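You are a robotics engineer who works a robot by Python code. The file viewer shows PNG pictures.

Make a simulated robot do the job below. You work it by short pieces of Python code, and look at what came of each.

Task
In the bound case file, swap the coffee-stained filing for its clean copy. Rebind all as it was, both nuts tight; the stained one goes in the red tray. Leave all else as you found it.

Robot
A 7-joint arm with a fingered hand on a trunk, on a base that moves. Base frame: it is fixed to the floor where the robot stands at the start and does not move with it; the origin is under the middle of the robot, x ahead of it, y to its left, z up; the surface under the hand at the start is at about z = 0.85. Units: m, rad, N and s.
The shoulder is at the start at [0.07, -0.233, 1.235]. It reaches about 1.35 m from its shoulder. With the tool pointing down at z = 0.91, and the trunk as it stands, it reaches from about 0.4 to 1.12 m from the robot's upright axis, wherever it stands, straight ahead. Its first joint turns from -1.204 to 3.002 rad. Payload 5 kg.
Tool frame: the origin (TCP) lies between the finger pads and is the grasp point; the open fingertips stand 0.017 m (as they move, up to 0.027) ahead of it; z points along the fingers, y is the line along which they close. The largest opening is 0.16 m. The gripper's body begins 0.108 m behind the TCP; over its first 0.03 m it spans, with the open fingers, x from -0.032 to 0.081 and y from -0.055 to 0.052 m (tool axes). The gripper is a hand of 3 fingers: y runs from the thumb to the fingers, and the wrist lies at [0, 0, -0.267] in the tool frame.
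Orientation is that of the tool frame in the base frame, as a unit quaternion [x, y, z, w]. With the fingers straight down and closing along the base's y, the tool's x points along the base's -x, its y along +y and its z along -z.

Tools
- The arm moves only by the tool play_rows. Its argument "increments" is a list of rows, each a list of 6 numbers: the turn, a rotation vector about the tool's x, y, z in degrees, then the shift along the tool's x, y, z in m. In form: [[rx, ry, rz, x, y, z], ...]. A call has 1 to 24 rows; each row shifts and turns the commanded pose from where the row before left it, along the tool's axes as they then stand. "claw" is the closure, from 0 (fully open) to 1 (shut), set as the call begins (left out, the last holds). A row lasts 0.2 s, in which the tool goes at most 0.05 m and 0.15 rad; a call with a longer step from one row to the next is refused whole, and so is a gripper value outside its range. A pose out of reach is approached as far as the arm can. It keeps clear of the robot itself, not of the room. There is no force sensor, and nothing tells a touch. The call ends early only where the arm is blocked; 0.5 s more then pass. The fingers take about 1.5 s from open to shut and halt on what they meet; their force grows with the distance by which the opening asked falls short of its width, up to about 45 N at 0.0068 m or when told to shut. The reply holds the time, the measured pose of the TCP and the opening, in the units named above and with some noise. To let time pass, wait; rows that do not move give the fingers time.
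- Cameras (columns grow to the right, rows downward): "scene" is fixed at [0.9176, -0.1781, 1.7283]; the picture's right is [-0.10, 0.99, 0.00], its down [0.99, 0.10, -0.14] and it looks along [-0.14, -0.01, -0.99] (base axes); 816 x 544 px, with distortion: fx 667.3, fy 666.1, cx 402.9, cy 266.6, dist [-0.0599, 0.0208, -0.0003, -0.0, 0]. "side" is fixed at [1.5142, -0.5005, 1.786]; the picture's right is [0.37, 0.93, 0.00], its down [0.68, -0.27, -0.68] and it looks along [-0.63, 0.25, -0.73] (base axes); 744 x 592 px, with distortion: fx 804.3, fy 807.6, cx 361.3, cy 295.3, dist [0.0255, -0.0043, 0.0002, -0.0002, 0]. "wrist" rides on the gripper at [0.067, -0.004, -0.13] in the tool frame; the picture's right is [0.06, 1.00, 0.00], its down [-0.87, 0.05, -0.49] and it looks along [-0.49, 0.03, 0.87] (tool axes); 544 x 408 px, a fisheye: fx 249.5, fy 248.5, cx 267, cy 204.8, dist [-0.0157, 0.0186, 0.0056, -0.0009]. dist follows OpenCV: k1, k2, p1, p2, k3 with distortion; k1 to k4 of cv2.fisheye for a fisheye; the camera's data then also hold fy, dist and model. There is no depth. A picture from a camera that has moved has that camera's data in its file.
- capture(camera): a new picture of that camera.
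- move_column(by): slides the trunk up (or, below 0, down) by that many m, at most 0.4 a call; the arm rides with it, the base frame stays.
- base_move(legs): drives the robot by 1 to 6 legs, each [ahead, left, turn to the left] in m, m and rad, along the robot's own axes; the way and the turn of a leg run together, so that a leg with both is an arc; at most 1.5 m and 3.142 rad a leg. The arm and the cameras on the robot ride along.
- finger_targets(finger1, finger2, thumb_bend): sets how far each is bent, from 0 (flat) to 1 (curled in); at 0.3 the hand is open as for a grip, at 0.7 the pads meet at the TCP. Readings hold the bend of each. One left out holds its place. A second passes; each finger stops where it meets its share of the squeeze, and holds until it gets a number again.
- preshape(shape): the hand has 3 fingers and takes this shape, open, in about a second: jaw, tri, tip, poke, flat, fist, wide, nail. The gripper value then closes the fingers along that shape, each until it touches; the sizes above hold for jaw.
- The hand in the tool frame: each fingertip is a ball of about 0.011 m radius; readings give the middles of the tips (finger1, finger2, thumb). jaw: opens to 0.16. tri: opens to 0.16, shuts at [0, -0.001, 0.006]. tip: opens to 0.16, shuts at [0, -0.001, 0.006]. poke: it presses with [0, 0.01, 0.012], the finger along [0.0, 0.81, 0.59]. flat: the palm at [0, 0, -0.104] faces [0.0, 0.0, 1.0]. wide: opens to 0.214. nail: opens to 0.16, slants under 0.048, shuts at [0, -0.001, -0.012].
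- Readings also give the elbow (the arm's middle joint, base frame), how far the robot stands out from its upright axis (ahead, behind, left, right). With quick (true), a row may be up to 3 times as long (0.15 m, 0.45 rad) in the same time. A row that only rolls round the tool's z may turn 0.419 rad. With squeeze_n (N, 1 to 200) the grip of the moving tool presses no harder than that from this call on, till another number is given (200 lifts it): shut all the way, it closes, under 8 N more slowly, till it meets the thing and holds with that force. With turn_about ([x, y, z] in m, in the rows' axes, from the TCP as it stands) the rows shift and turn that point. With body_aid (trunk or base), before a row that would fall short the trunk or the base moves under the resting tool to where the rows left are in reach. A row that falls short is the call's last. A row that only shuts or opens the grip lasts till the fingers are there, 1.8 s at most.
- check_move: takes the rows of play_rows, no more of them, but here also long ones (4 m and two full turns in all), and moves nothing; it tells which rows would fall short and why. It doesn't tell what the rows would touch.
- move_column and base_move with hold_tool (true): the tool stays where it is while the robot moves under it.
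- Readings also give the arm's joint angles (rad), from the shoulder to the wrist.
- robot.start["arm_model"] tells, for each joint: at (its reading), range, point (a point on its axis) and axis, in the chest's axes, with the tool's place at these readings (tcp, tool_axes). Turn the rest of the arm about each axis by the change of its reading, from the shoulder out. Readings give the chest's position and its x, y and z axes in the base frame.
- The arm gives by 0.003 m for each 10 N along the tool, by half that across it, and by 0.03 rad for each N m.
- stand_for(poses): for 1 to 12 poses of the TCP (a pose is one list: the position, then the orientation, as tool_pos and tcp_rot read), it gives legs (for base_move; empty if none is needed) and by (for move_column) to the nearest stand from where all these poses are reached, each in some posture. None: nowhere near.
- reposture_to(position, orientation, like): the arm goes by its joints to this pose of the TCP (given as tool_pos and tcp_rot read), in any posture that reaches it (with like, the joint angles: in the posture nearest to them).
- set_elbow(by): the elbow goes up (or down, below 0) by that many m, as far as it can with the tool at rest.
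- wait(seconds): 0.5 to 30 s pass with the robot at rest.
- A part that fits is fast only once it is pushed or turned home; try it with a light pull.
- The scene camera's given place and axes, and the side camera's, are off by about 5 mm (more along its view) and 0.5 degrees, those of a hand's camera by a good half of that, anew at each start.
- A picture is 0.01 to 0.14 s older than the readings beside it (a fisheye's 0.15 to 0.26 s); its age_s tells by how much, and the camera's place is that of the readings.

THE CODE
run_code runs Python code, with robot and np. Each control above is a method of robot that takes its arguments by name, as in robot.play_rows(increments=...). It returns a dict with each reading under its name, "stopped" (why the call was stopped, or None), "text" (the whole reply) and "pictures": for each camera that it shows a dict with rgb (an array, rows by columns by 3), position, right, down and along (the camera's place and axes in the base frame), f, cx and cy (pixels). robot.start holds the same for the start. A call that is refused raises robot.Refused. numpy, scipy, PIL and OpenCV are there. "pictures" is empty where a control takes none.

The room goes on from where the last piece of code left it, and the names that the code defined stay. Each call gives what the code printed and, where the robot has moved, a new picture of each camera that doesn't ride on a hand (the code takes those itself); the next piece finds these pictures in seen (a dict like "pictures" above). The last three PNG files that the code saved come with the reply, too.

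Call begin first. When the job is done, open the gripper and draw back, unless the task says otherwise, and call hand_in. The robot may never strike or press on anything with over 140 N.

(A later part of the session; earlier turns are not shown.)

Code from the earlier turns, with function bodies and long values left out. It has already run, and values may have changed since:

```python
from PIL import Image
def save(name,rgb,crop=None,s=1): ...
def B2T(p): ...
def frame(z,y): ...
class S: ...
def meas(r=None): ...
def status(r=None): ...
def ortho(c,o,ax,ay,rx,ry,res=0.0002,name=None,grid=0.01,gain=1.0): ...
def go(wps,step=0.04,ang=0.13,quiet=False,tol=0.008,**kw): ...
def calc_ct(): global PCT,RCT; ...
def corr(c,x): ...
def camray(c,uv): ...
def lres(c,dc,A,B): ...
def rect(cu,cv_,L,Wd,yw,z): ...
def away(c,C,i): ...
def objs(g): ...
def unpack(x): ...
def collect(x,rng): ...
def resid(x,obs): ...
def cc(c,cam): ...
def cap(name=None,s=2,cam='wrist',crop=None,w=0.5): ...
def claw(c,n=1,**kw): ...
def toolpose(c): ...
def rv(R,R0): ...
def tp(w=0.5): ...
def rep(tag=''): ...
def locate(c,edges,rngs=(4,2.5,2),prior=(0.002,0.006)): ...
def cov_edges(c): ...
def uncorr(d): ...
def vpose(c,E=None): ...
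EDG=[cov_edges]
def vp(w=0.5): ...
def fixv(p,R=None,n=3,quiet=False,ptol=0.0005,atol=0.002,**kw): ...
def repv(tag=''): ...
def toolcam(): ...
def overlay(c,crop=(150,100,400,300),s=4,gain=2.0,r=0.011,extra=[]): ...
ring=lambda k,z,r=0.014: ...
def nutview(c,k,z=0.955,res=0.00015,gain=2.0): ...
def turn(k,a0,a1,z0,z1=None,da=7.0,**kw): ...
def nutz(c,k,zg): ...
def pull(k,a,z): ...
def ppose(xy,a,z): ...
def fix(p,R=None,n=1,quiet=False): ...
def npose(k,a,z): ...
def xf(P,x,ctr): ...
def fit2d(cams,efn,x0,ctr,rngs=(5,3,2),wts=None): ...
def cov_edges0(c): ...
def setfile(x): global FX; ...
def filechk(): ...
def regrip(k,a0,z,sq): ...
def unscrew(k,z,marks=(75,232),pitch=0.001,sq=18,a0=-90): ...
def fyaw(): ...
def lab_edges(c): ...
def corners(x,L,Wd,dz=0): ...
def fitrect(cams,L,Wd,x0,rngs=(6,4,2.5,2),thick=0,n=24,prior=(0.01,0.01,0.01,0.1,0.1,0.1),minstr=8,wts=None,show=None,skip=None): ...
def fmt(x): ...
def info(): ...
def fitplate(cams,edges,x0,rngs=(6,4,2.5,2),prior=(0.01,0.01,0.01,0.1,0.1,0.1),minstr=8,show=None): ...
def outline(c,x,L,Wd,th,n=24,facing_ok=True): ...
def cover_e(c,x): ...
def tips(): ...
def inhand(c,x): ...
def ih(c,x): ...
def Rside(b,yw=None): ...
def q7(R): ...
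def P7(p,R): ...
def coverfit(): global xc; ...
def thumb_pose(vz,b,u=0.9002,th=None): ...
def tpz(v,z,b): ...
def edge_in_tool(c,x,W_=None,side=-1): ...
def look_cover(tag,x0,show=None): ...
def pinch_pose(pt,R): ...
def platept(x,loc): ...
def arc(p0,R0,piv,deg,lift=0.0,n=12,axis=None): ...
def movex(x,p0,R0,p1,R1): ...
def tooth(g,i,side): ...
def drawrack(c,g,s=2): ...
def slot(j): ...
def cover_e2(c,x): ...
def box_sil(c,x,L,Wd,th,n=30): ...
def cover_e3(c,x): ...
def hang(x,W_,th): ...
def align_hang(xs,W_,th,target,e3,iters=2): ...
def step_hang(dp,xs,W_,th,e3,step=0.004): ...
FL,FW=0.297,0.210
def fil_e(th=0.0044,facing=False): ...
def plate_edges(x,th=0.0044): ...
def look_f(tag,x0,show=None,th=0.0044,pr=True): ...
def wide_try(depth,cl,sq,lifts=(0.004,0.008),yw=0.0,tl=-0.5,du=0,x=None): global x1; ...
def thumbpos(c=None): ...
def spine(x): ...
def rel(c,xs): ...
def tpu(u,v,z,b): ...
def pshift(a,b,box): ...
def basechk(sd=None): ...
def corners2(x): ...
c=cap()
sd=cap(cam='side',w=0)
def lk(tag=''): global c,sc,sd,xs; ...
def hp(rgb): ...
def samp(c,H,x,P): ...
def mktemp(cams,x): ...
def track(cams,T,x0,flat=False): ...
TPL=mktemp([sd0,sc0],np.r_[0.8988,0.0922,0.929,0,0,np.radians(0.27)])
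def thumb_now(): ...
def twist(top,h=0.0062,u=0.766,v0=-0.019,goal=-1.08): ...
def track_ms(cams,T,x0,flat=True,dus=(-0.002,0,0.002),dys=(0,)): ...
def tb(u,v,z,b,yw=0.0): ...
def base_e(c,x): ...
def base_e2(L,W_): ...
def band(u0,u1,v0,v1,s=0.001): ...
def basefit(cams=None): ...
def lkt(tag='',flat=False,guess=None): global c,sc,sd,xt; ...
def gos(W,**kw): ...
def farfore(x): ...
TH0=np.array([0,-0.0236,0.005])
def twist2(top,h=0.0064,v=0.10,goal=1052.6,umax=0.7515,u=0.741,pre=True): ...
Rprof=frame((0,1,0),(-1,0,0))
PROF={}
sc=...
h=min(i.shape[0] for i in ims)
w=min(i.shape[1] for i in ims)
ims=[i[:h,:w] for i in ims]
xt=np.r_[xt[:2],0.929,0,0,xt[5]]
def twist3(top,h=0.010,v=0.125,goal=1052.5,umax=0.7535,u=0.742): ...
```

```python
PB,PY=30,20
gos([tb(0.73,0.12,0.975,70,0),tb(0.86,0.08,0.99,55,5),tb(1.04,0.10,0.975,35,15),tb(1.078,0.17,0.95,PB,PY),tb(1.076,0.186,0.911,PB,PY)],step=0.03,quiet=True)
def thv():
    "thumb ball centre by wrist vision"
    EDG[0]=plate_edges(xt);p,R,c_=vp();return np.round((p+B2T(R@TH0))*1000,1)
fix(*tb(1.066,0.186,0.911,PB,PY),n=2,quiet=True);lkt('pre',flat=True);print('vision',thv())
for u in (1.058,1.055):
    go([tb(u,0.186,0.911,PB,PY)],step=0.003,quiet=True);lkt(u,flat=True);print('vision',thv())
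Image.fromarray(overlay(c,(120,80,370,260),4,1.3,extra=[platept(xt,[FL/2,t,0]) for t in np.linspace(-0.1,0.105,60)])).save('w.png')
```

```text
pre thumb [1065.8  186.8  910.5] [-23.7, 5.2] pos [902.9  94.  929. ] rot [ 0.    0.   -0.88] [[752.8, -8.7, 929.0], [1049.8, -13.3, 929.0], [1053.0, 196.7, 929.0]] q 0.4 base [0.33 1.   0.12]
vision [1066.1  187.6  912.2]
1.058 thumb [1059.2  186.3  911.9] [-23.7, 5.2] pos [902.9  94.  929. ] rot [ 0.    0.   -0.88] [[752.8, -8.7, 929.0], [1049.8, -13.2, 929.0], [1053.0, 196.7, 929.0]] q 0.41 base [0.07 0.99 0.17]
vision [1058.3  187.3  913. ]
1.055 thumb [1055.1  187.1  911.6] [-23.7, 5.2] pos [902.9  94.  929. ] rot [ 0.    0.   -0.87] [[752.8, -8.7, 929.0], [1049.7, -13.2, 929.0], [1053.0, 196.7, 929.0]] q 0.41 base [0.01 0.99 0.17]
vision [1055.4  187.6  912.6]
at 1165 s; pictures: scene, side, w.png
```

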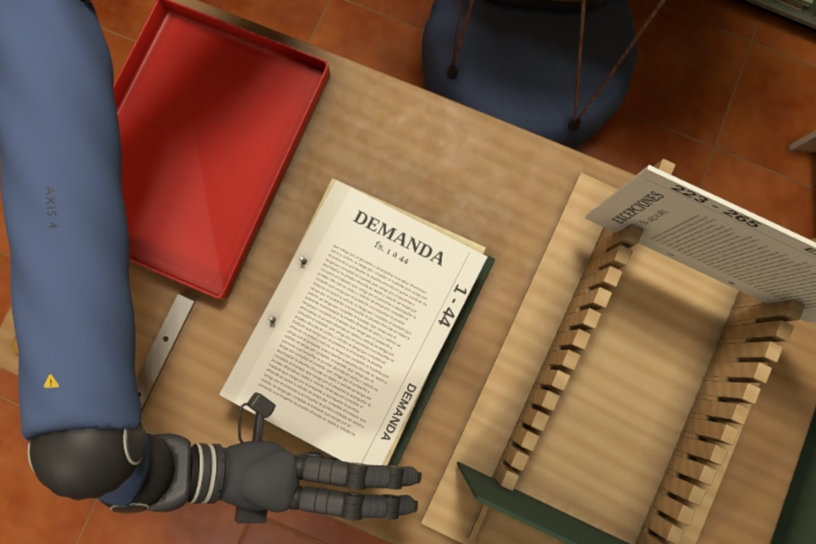

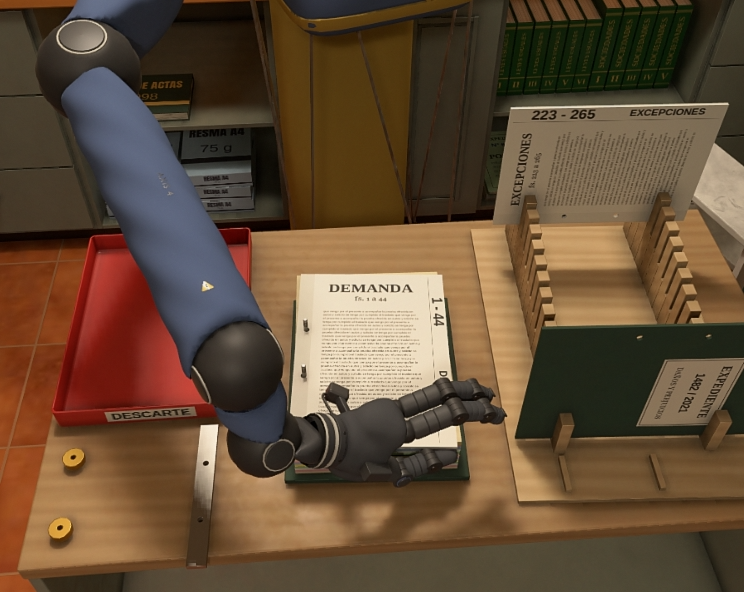

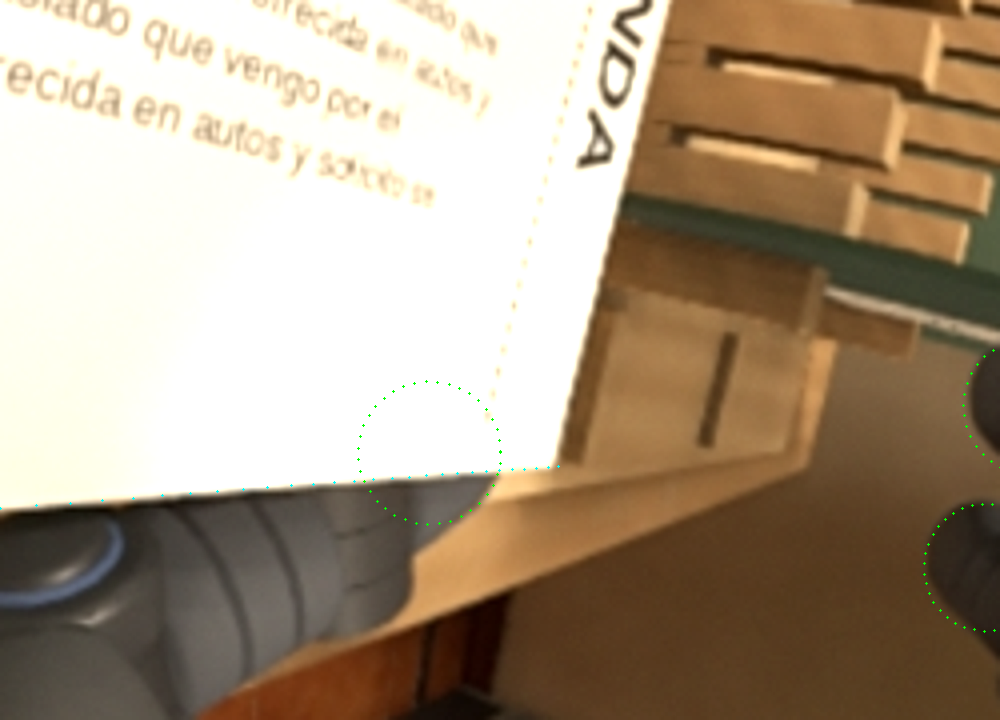

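```python
go([tb(1.0528,0.186,0.911,PB,PY)],step=0.002,quiet=True);lkt('in',flat=True);print('vision',thv())
for z in (0.9145,0.918):
    go([tb(1.0522,0.186,z,PB,PY)],step=0.0015,quiet=True);lkt(z)
Image.fromarray(overlay(c,(120,80,370,260),4,1.0,extra=[platept(xt,[FL/2,t,0]) for t in np.linspace(-0.1,0.105,60)])).save('w.png')
```

```text
in thumb [1054.7  186.6  911.2] [-23.7, 5.2] pos [902.5  93.9 929. ] rot [ 0.    0.   -0.68] [[752.8, -9.3, 929.0], [1049.8, -12.8, 929.0], [1052.3, 197.2, 929.0]] q 0.41 base [0.03 0.96 0.18]
vision [1054.2  186.8  912.6]
0.9145 thumb [1054.3  187.3  915.2] [-22.8, 4.1] pos [902.6  94.1 930.5] rot [-0.03 -0.59 -0.7 ] [[752.8, -9.0, 929.0], [1049.8, -12.7, 932.0], [1052.3, 197.3, 932.0]] q 0.41 base [-0.04  0.99  0.17]
0.918 thumb [1053.8  187.1  917.1] [-23.9, 4.6] pos [902.1  94.2 930.9] rot [ 0.   -0.69 -0.44] [[752.8, -9.7, 929.1], [1049.8, -11.9, 932.7], [1051.4, 198.1, 932.7]] q 0.43 base [-0.05  1.    0.16]
at 1171 s; pictures: scene, side, w.png
```

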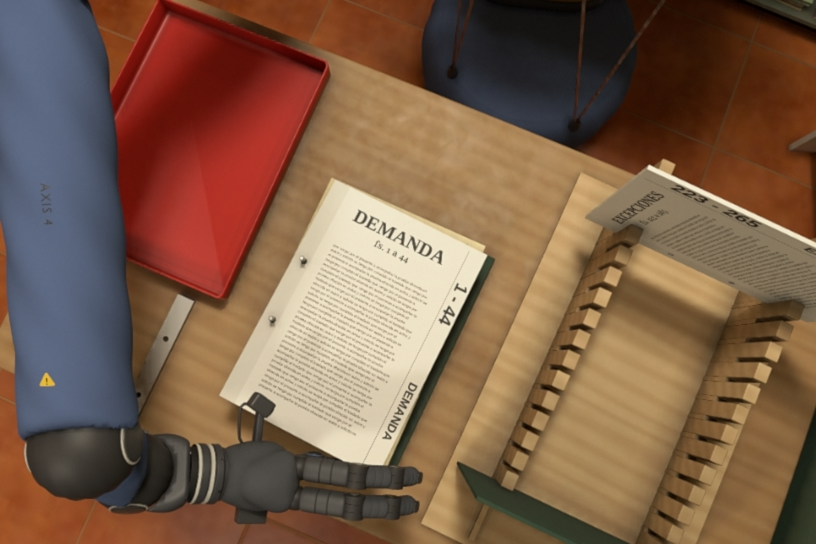

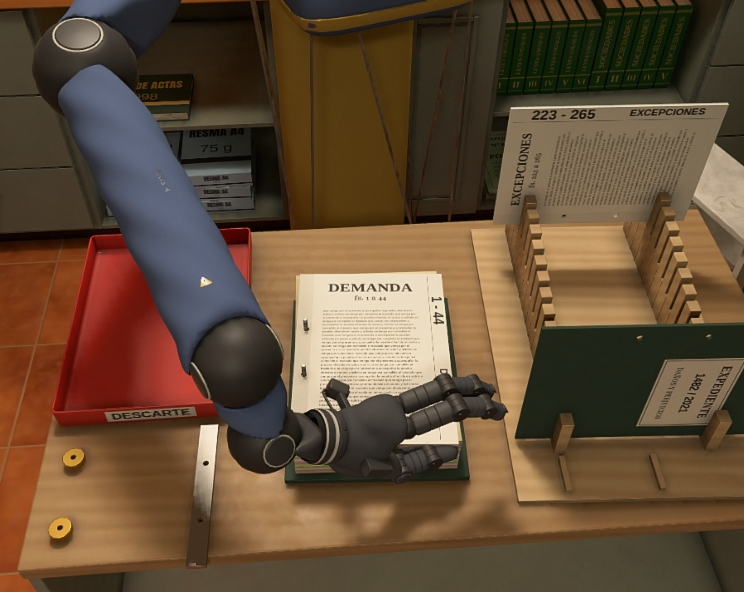

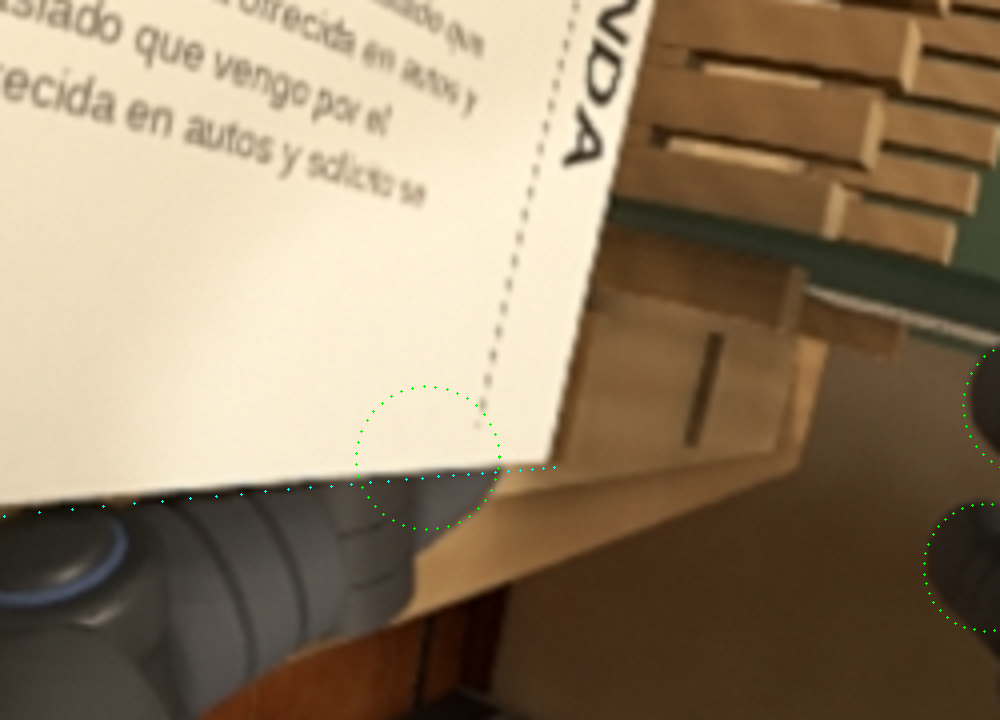

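```python
go([tb(1.0525,0.186,0.934,PB,PY),tb(1.0515,0.186,0.939,PB,PY),tb(1.037,0.184,0.940,PB,PY)],step=0.004,quiet=True)
g=np.r_[0.898,0.094,0.9422,0,np.radians(-5.2),np.radians(1.5)]
def pose_try(gs):
    global xt,c,sd,sc
    c=cap();sd=cap(cam='side',w=0);sc=cap(cam='scene',w=0);best=None
    for g in gs:
        xe=fitplate([sd,sc],fil_e(),g,rngs=(7,4,2.5,2));xe2=track([sd,sc],TPL,xe)
        if best is None or S.tq<best[0]: best=(S.tq,xe2)
        if S.tq<0.6: break
    xt=best[1];p,R=toolpose(c);p2,R2=meas();S.th=B2T((p+R@TH0+p2+R2@TH0)/2)
    cs=[np.round(platept(xt,[a*0.1485,b*FW/2,0])*1000,1).tolist() for a,b in((-1,-1),(1,-1),(1,1),(-1,1))]
    print('thumb',np.round(S.th*1000,1),tips()[2][1:],fmt(xt),cs,'q',round(best[0],2),'base',basefit([sd,sc]))
pose_try([g,np.r_[0.897,0.094,0.929,0,0,np.radians(1.9)]])
save('w.png',c['rgb'],None,2)
```

```text
thumb [1037.7  182.5  941.5] [-30.9, 4.6] pos [897.7  94.7 942. ] rot [ 0.02 -5.02  1.18] [[752.0, -13.3, 929.0], [1047.8, -7.2, 955.0], [1043.5, 202.8, 954.9], [747.7, 196.6, 928.9]] q 0.41 base [-0.15  0.88  0.25]
at 1175 s; pictures: scene, side, w.png
```

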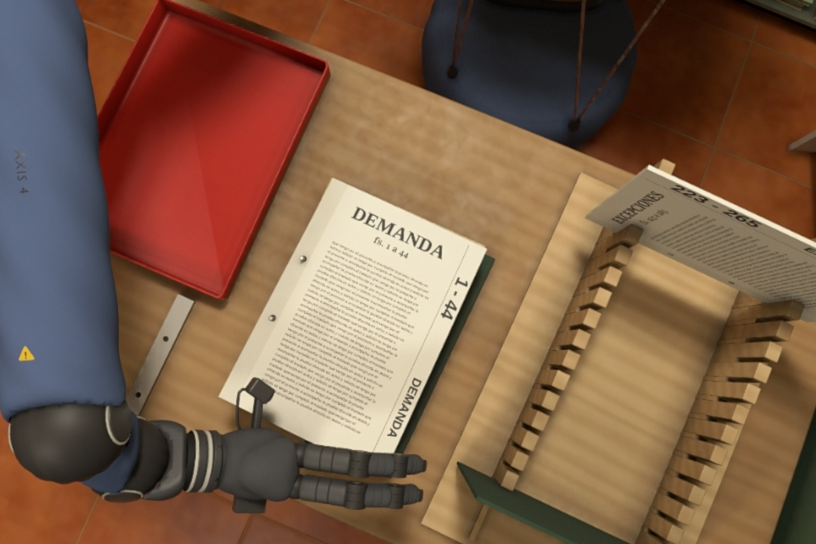

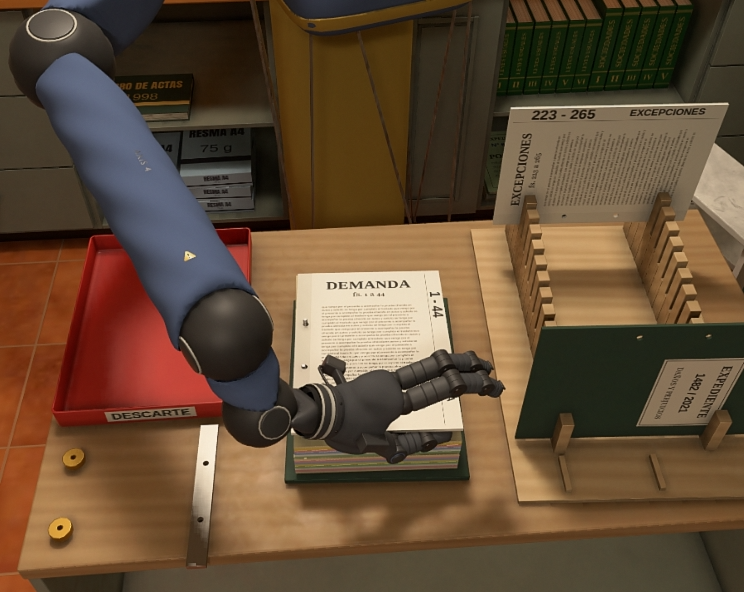

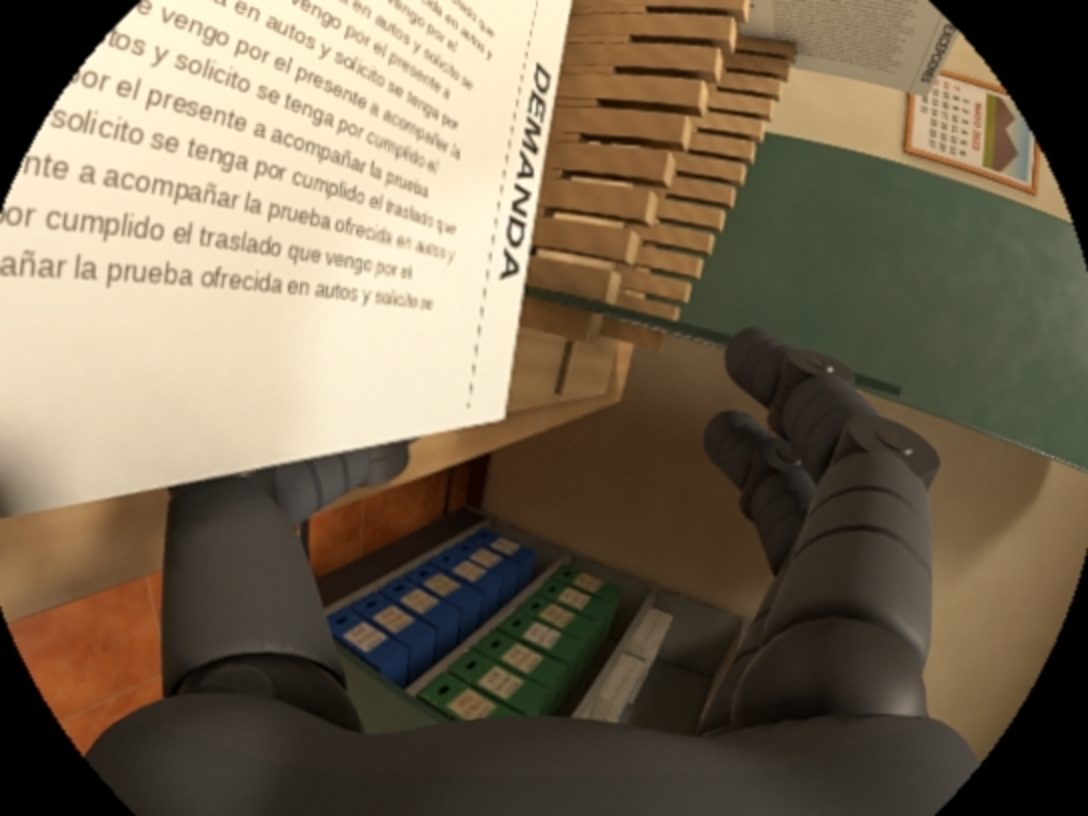

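```python
print(S.last['bend'],tips());status()
S.last=robot.wait(seconds=1);print(S.last['bend'],tips())
sd=cap(cam='side',w=0)
save('sd.png',np.clip(sd['rgb']*1.5,0,255).astype(np.uint8),(270,390,490,500),7)
```

```text
[0.4, 0.4, 0.6] [[15.1, 70.6, 6.2], [-14.7, 70.2, 4.9], [-0.3, -30.9, 4.6]]
t 1175.3 T [1.0354 0.1896 0.9641] err mm [ 0.9 -1.5  1.2] deg [-0.07  0.2  -0.11] gap 0.0881 q [1.382, 0.75, -1.576, 1.023, -0.963, 0.932, 0.492] stop None
[0.4, 0.4, 0.61] [[15.1, 70.6, 6.2], [-14.7, 70.2, 4.9], [-0.3, -30.9, 4.6]]
at 1176 s; pictures: scene, side, sd.png
```

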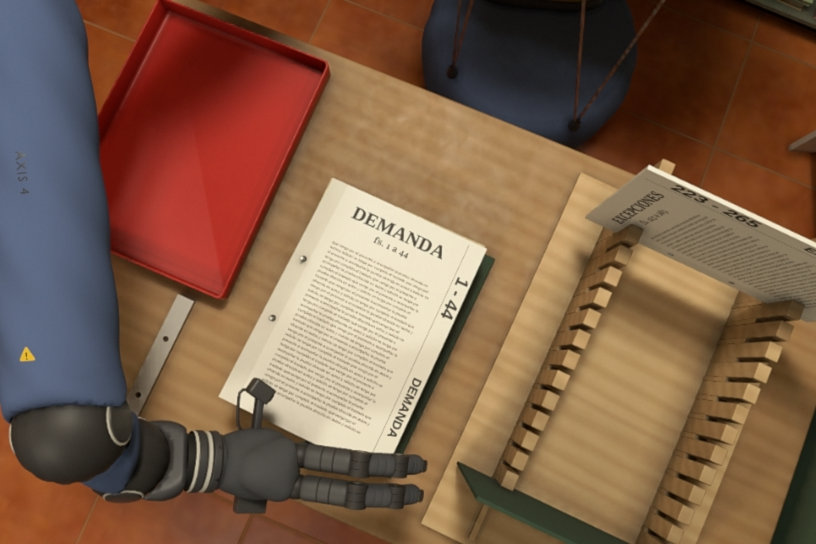

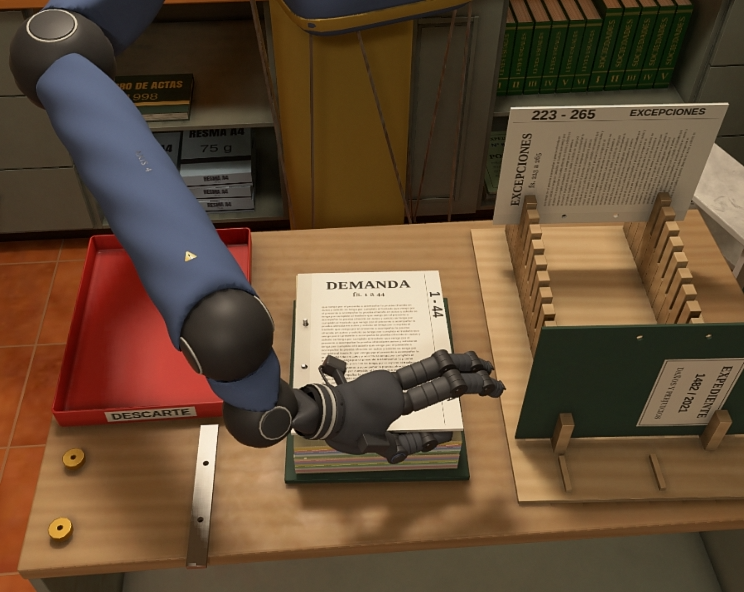

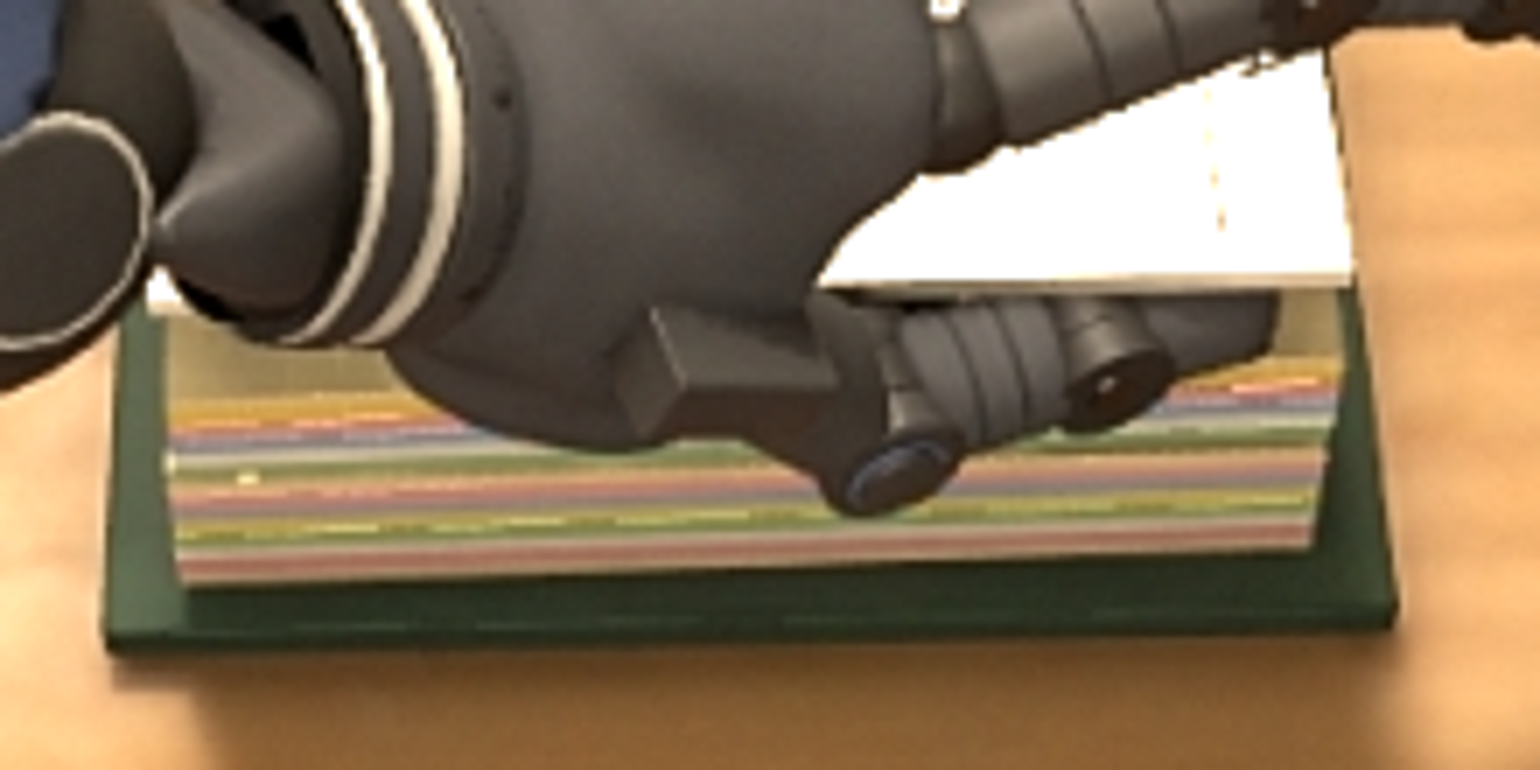

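```python
gos([tb(1.038,0.178,0.940,23,34)],step=0.004,ang=0.04,quiet=True);lkt('yawed')
save('sd.png',np.clip(sd['rgb']*1.5,0,255).astype(np.uint8),(270,390,490,500),7)
```

```text
yawed thumb [1038.9  178.1  941.2] [-29.9, 4.9] pos [899.   93.  940.6] rot [-0.06 -4.5   0.3 ] [[751.5, -12.8, 929.1], [1047.6, -11.3, 952.3], [1046.5, 198.7, 952.1]] q 0.38 base [-0.2   0.9   0.22]
at 1179 s; pictures: scene, side, sd.png
```

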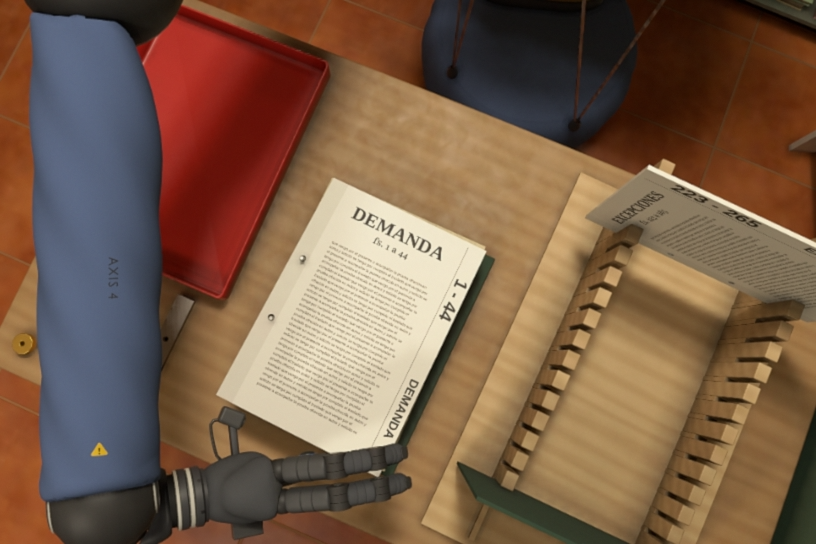

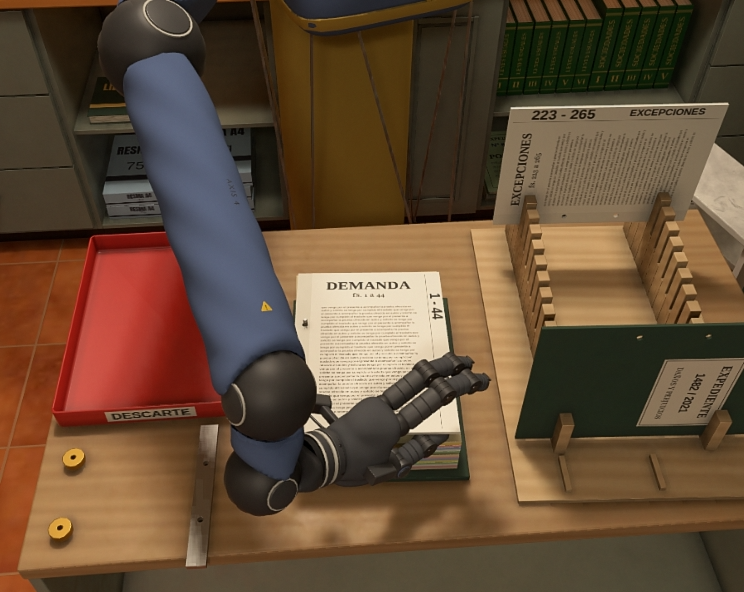

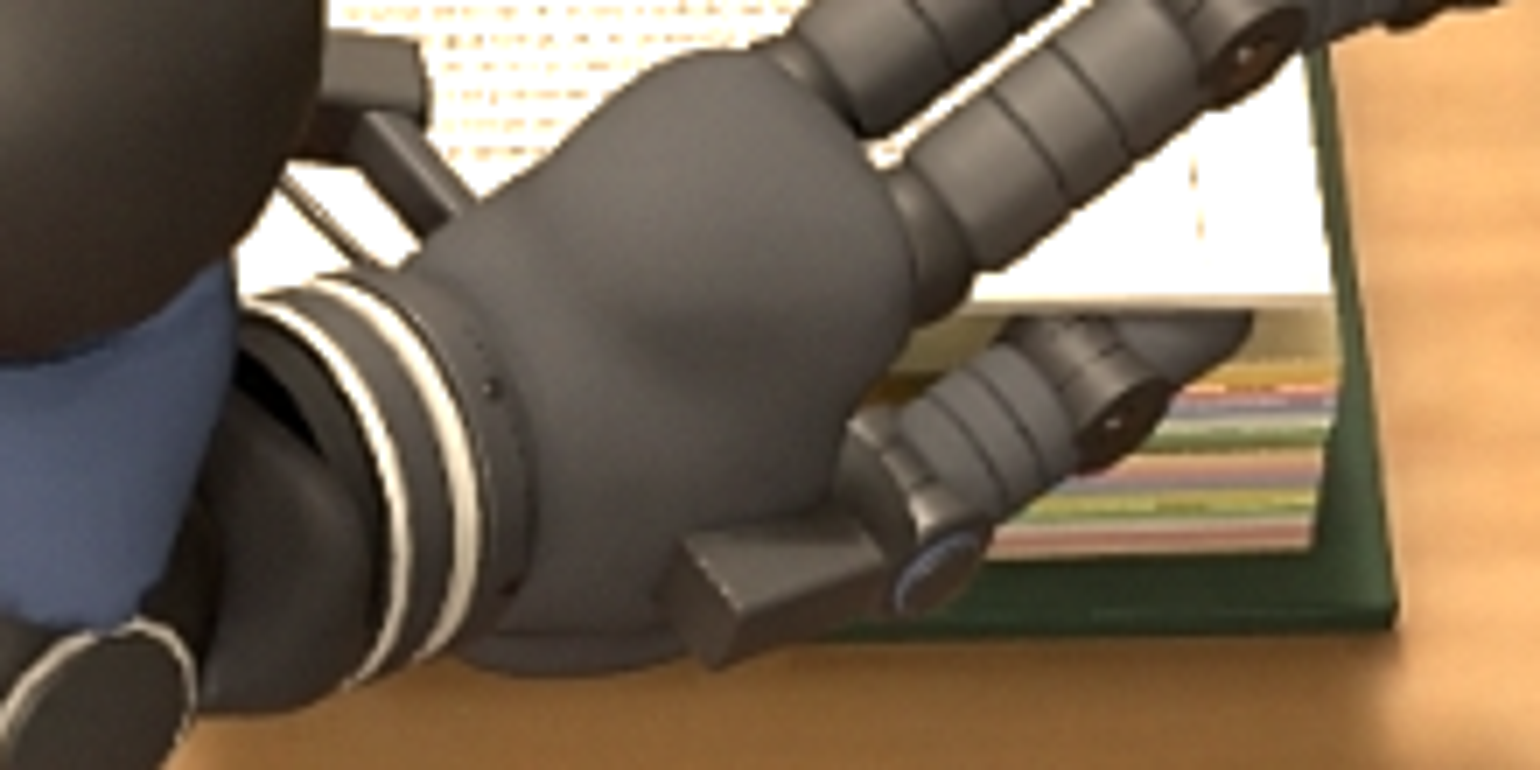

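```python
S.last=robot.finger_targets(thumb_bend=0.64);print(S.last['bend'],tips());lkt('re')
S.last=robot.wait(seconds=1);print(S.last['bend'],tips())
```

```text
[0.4, 0.4, 0.58] [[15.1, 70.6, 6.2], [-14.7, 70.2, 4.9], [-0.3, -33.5, 2.2]]
re thumb [1039.3  178.   943.4] [-30.9, 5.1] pos [899.   93.2 940.5] rot [-0.14 -4.45  0.31] [[751.5, -12.7, 929.3], [1047.6, -11.0, 952.3], [1046.5, 199.0, 951.8]] q 0.37 base [-0.2   0.91  0.21]
[0.4, 0.4, 0.64] [[15.1, 70.6, 6.2], [-14.7, 70.2, 4.9], [0.3, -30.5, 8.6]]
at 1181 s; pictures: scene, side
```

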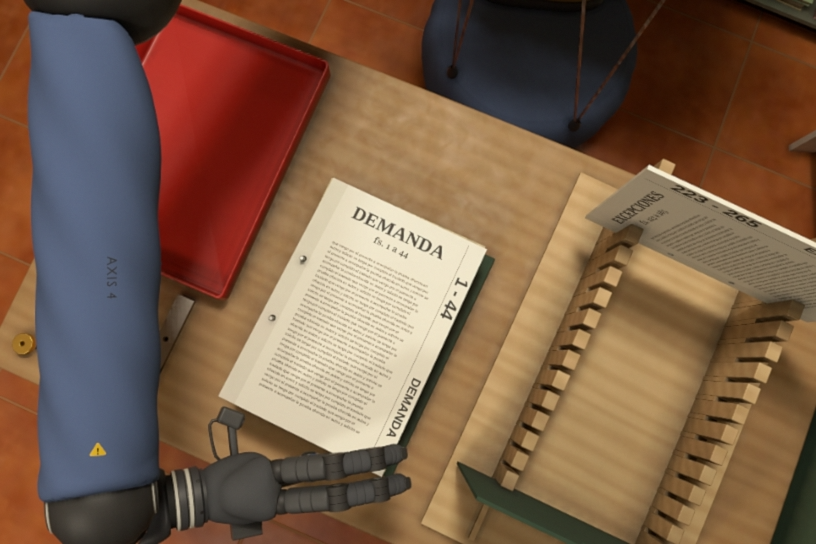

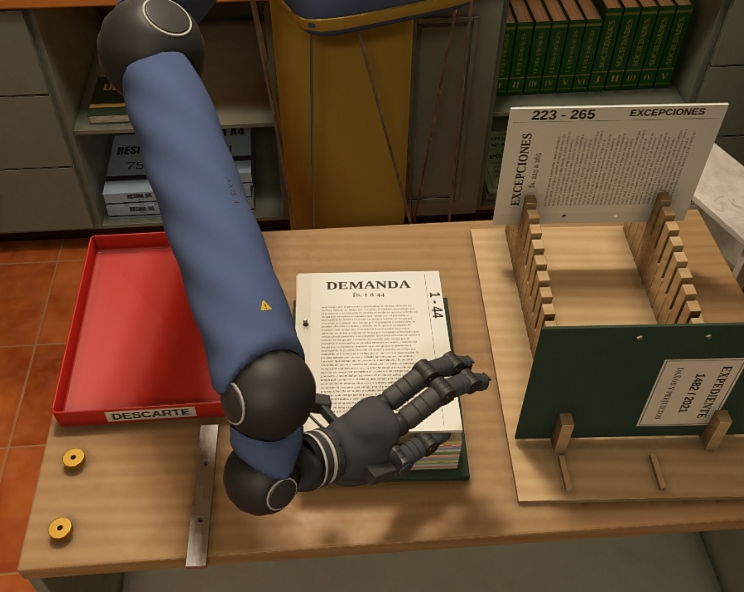

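```python
for z in (0.9375,0.935,0.9385):
    go([tb(1.039,0.178,z,23,34)],step=0.002,quiet=True);lkt(z);print(S.last['bend'])
save('sc.png',sc['rgb'],(250,235,330,340),8)
```

```text
0.9375 thumb [1038.5  176.8  940.6] [-28.1, 8.0] pos [897.9  94.2 940.6] rot [-0.07 -4.52  0.98] [[751.7, -13.3, 929.1], [1047.7, -8.2, 952.5], [1044.1, 201.7, 952.1]] q 0.39 base [-0.14  0.9   0.23]
[0.4, 0.4, 0.65]
0.935 thumb [1040.5  177.5  937.6] [-26.4, 7.9] pos [898.1  94.3 940.4] rot [-0.1  -4.46  0.97] [[751.9, -13.3, 929.1], [1047.9, -8.2, 952.2], [1044.4, 201.8, 951.7]] q 0.39 base [-0.14  0.91  0.22]
[0.4, 0.4, 0.66]
0.9385 thumb [1039.4  178.4  941. ] [-29.1, 7.8] pos [898.   94.5 940.6] rot [-0.02 -4.51  1.05] [[751.9, -13.2, 929.0], [1048.0, -7.8, 952.3], [1044.1, 202.2, 952.1]] q 0.38 base [-0.11  0.89  0.24]
[0.4, 0.4, 0.65]
at 1185 s; pictures: scene, side, sc.png
```

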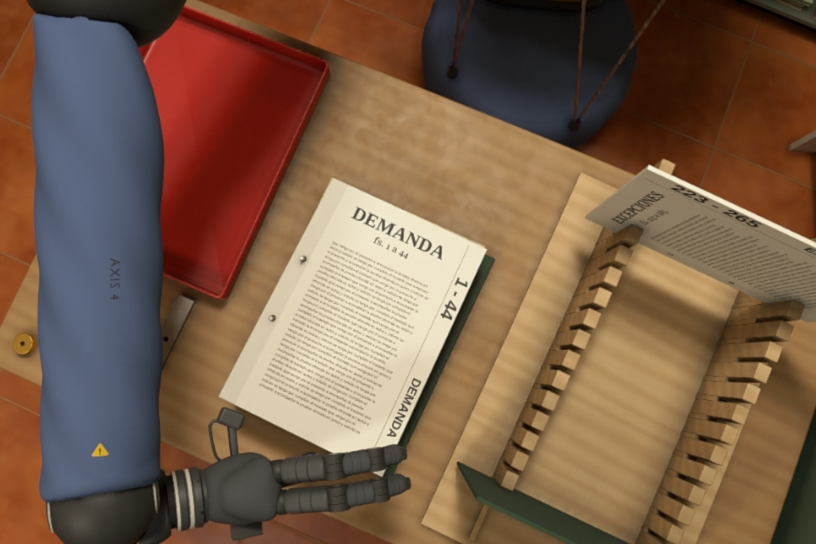

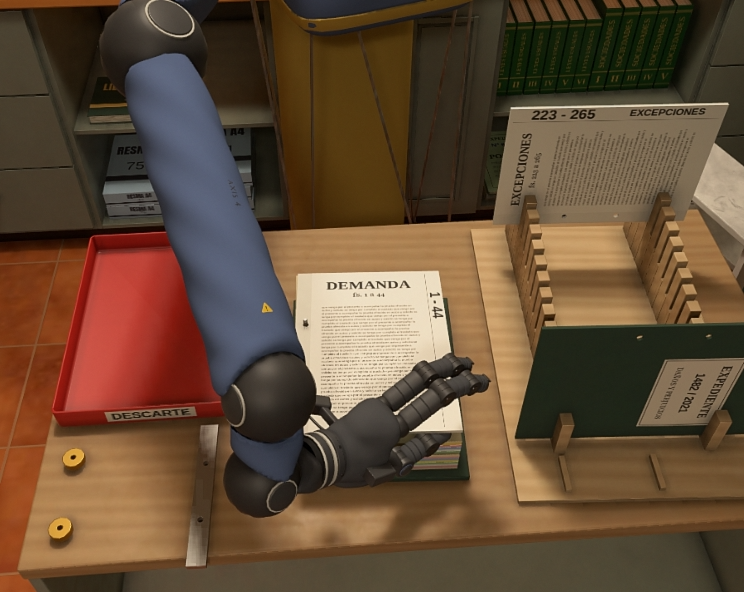

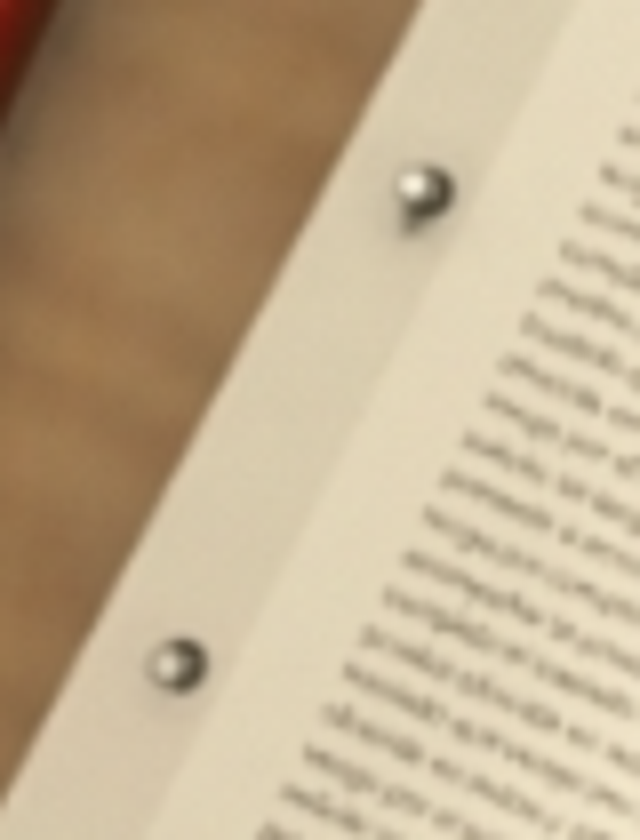

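```python
go([tb(1.039,0.178,0.9365,23,34)],step=0.002,quiet=True)
claw(0.86,3,squeeze_n=200);print(S.last['shape'],S.last['bend'],tips());lkt('jaw');print(S.last['bend'],tips())
go([tb(1.039,0.178,0.940,23,34)],step=0.002,quiet=True);lkt('up');print(S.last['bend'],tips())
```

```text
jaw [0.55, 0.56, 0.67] [[14.8, 40.3, 5.8], [-14.7, 38.5, 6.3], [0.4, -19.4, 5.5]]
jaw thumb [1039.5  177.4  935.8] [-24.2, 4.3] pos [898.6  93.4 941.1] rot [ 0.02 -4.68  0.63] [[751.8, -13.3, 928.9], [1047.8, -10.0, 953.2], [1045.4, 200.0, 953.2]] q 0.37 base [-0.18  0.93  0.22]
[0.64, 0.64, 0.64] [[14.8, 22.9, 5.9], [-15.1, 22.0, 6.7], [-0.9, -24.2, 4.3]]
up thumb [1039.6  178.6  940.3] [-23.5, 4.2] pos [898.3  94.1 943.5] rot [ 0.04 -5.61  0.78] [[751.9, -12.9, 929.0], [1047.5, -8.9, 958.0], [1044.6, 201.1, 958.1]] q 0.38 base [-0.11  0.88  0.24]
[0.64, 0.65, 0.65] [[14.7, 22.1, 5.3], [-14.8, 21.3, 5.7], [0.0, -23.5, 4.2]]
at 1188 s; pictures: scene, side
```

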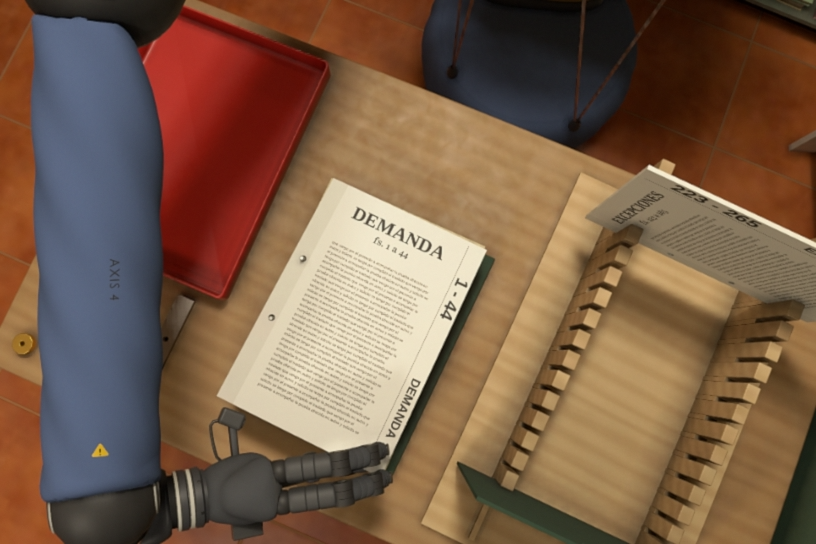

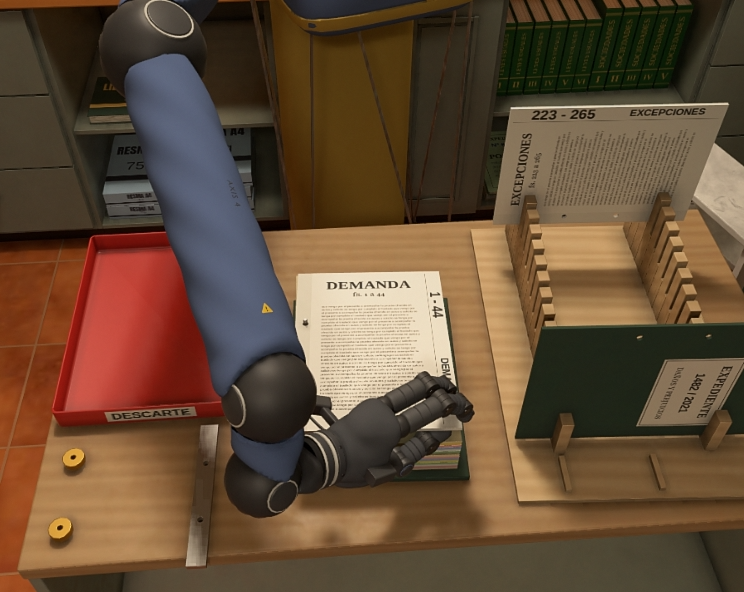

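```python
gos([tb(1.039,0.16,0.9375,23,34),tb(1.040,0.09,0.9375,23,34)],step=0.012,quiet=True);lkt('mid')
gos([tb(1.040,0.02,0.9375,23,34),tb(1.038,-0.001,0.9375,23,25)],step=0.012,ang=0.06,quiet=True);lkt('corner')
gos([tb(1.025,-0.003,0.9372,23,0)],step=0.006,ang=0.06,quiet=True);lkt('spine')
save('w.png',c['rgb'],None,2)
```

```text
mid thumb [1039.7   90.3  937.4] [-23.5, 4.2] pos [899.   93.  941.8] rot [-0.02 -4.98  0.3 ] [[751.6, -12.8, 928.9], [1047.5, -11.2, 954.7], [1046.4, 198.8, 954.6]] q 0.38 base [-0.17  1.05  0.24]
corner thumb [1038.8   -1.7  936.7] [-23.9, 5.5] pos [899.2  93.1 941.5] rot [-0.27 -4.7   0.15] [[751.5, -12.3, 929.9], [1047.5, -11.5, 954.2], [1047.0, 198.5, 953.2]] q 0.32 base [-0.17  1.02  0.21]
spine thumb [1024.5   -3.9  937.3] [-23.9, 5.5] pos [899.8  93.  945. ] rot [-7.01 -1.91  0.68] [[752.4, -13.3, 953.0], [1049.2, -9.2, 962.7], [1047.2, 199.3, 937.0]] q 0.63 base [-0.18  0.84  0.3 ]
at 1196 s; pictures: scene, side, w.png
```

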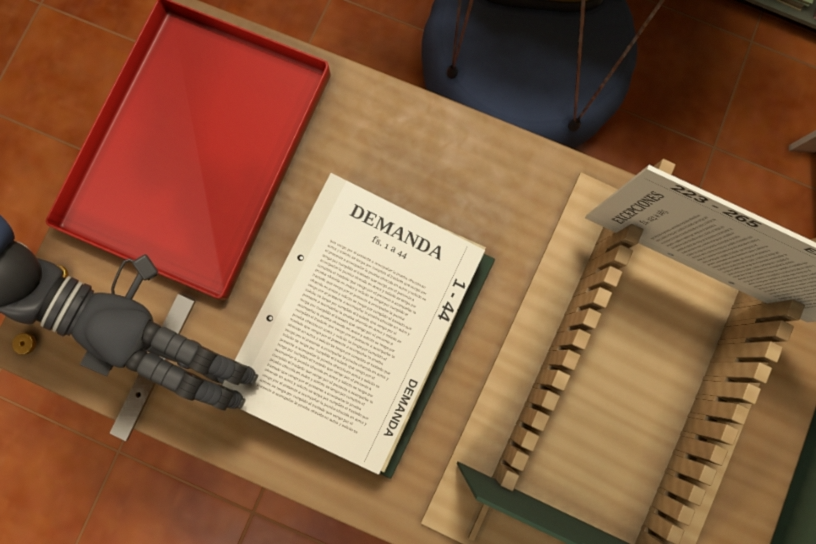

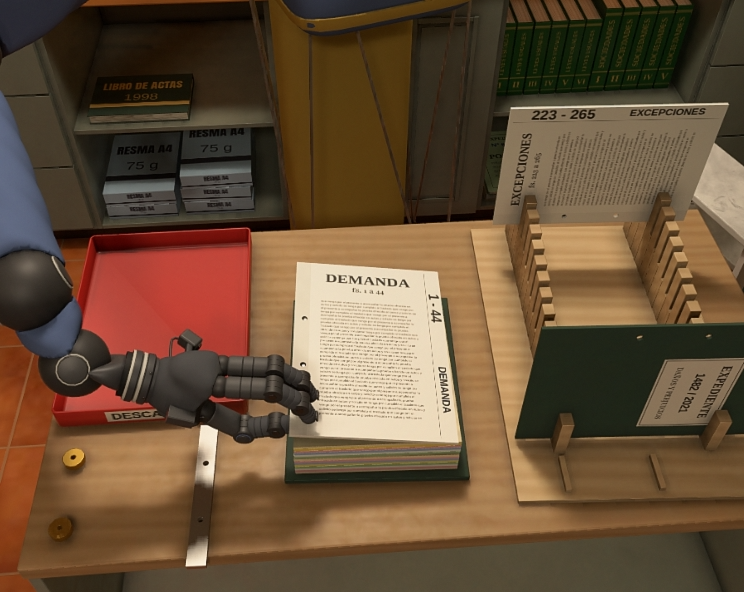

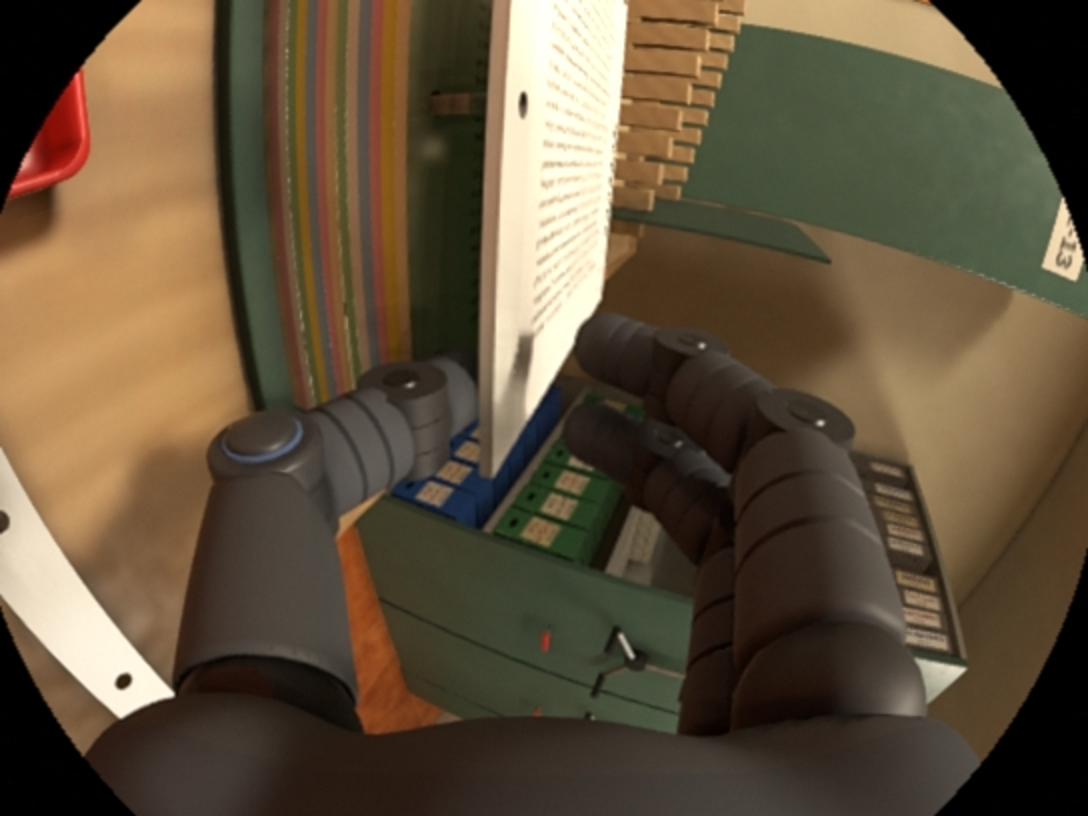

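```python
def leanpose(ztop,lift,v=0.0925,yw=0.5):
    a=np.arcsin(lift/FW);return np.r_[0.8998,v,ztop+lift/2,-a,0,np.radians(yw)]
def lke(tag='',guess=None,show=None,wrist=False):
    global xt,c,sd,sc
    c=cap();sd=cap(cam='side',w=0);sc=cap(cam='scene',w=0);x0=xt if guess is None else guess
    xt=fitplate([sd,sc],fil_e(),x0,rngs=(6,4,2.5,2),show=show);inf=info()[-8:]
    p,R=toolpose(c);p2,R2=meas();S.th=B2T((p+R@TH0+p2+R2@TH0)/2)
    hs=[np.round(platept(xt,[a*0.04,-0.091,-0.0044])*1000,1).tolist() for a in(-1,1)]
    print(tag,'thumb',np.round(S.th*1000,1),tips()[2][1:],fmt(xt),'holes',hs,'spine',spine(xt),inf,'base',basefit([sd,sc]))
lke('now',guess=leanpose(0.929,0.026))
xt2=track([sd,sc],TPL,xt);print(fmt(xt2),S.tq)
gos([tb(0.975,-0.008,0.9368,23,0),tb(0.962,-0.0135,0.9365,23,0)],step=0.008,quiet=True);lke('before post')
print('vision',thv())
save('w.png',c['rgb'],None,2)
```

```text
now thumb [1024.6   -3.5  937.3] [-23.6, 4.6] pos [899.1  93.6 944.9] rot [-7.   -1.8   1.11] holes [[860.9, 1.9, 950.4], [940.8, 3.6, 952.8]] spine [900.9 -10.6 957.7]  140/179 base [-0.17  0.84  0.29]
pos [899.9  93.1 945.6] rot [-6.95 -2.32  0.67] 0.6418045208562445
before post thumb [963.5 -13.5 935.5] [-22.8, 4.2] pos [897.5  93.6 943.9] rot [-6.75 -1.57  1.07] holes [[859.2, 1.9, 949.2], [939.2, 3.5, 951.3]] spine [899.3 -10.7 956.2]  143/181 base [-0.18  0.83  0.3 ]
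vision [958.6  -9.4 936.6]
at 1200 s; pictures: scene, side, w.png
```

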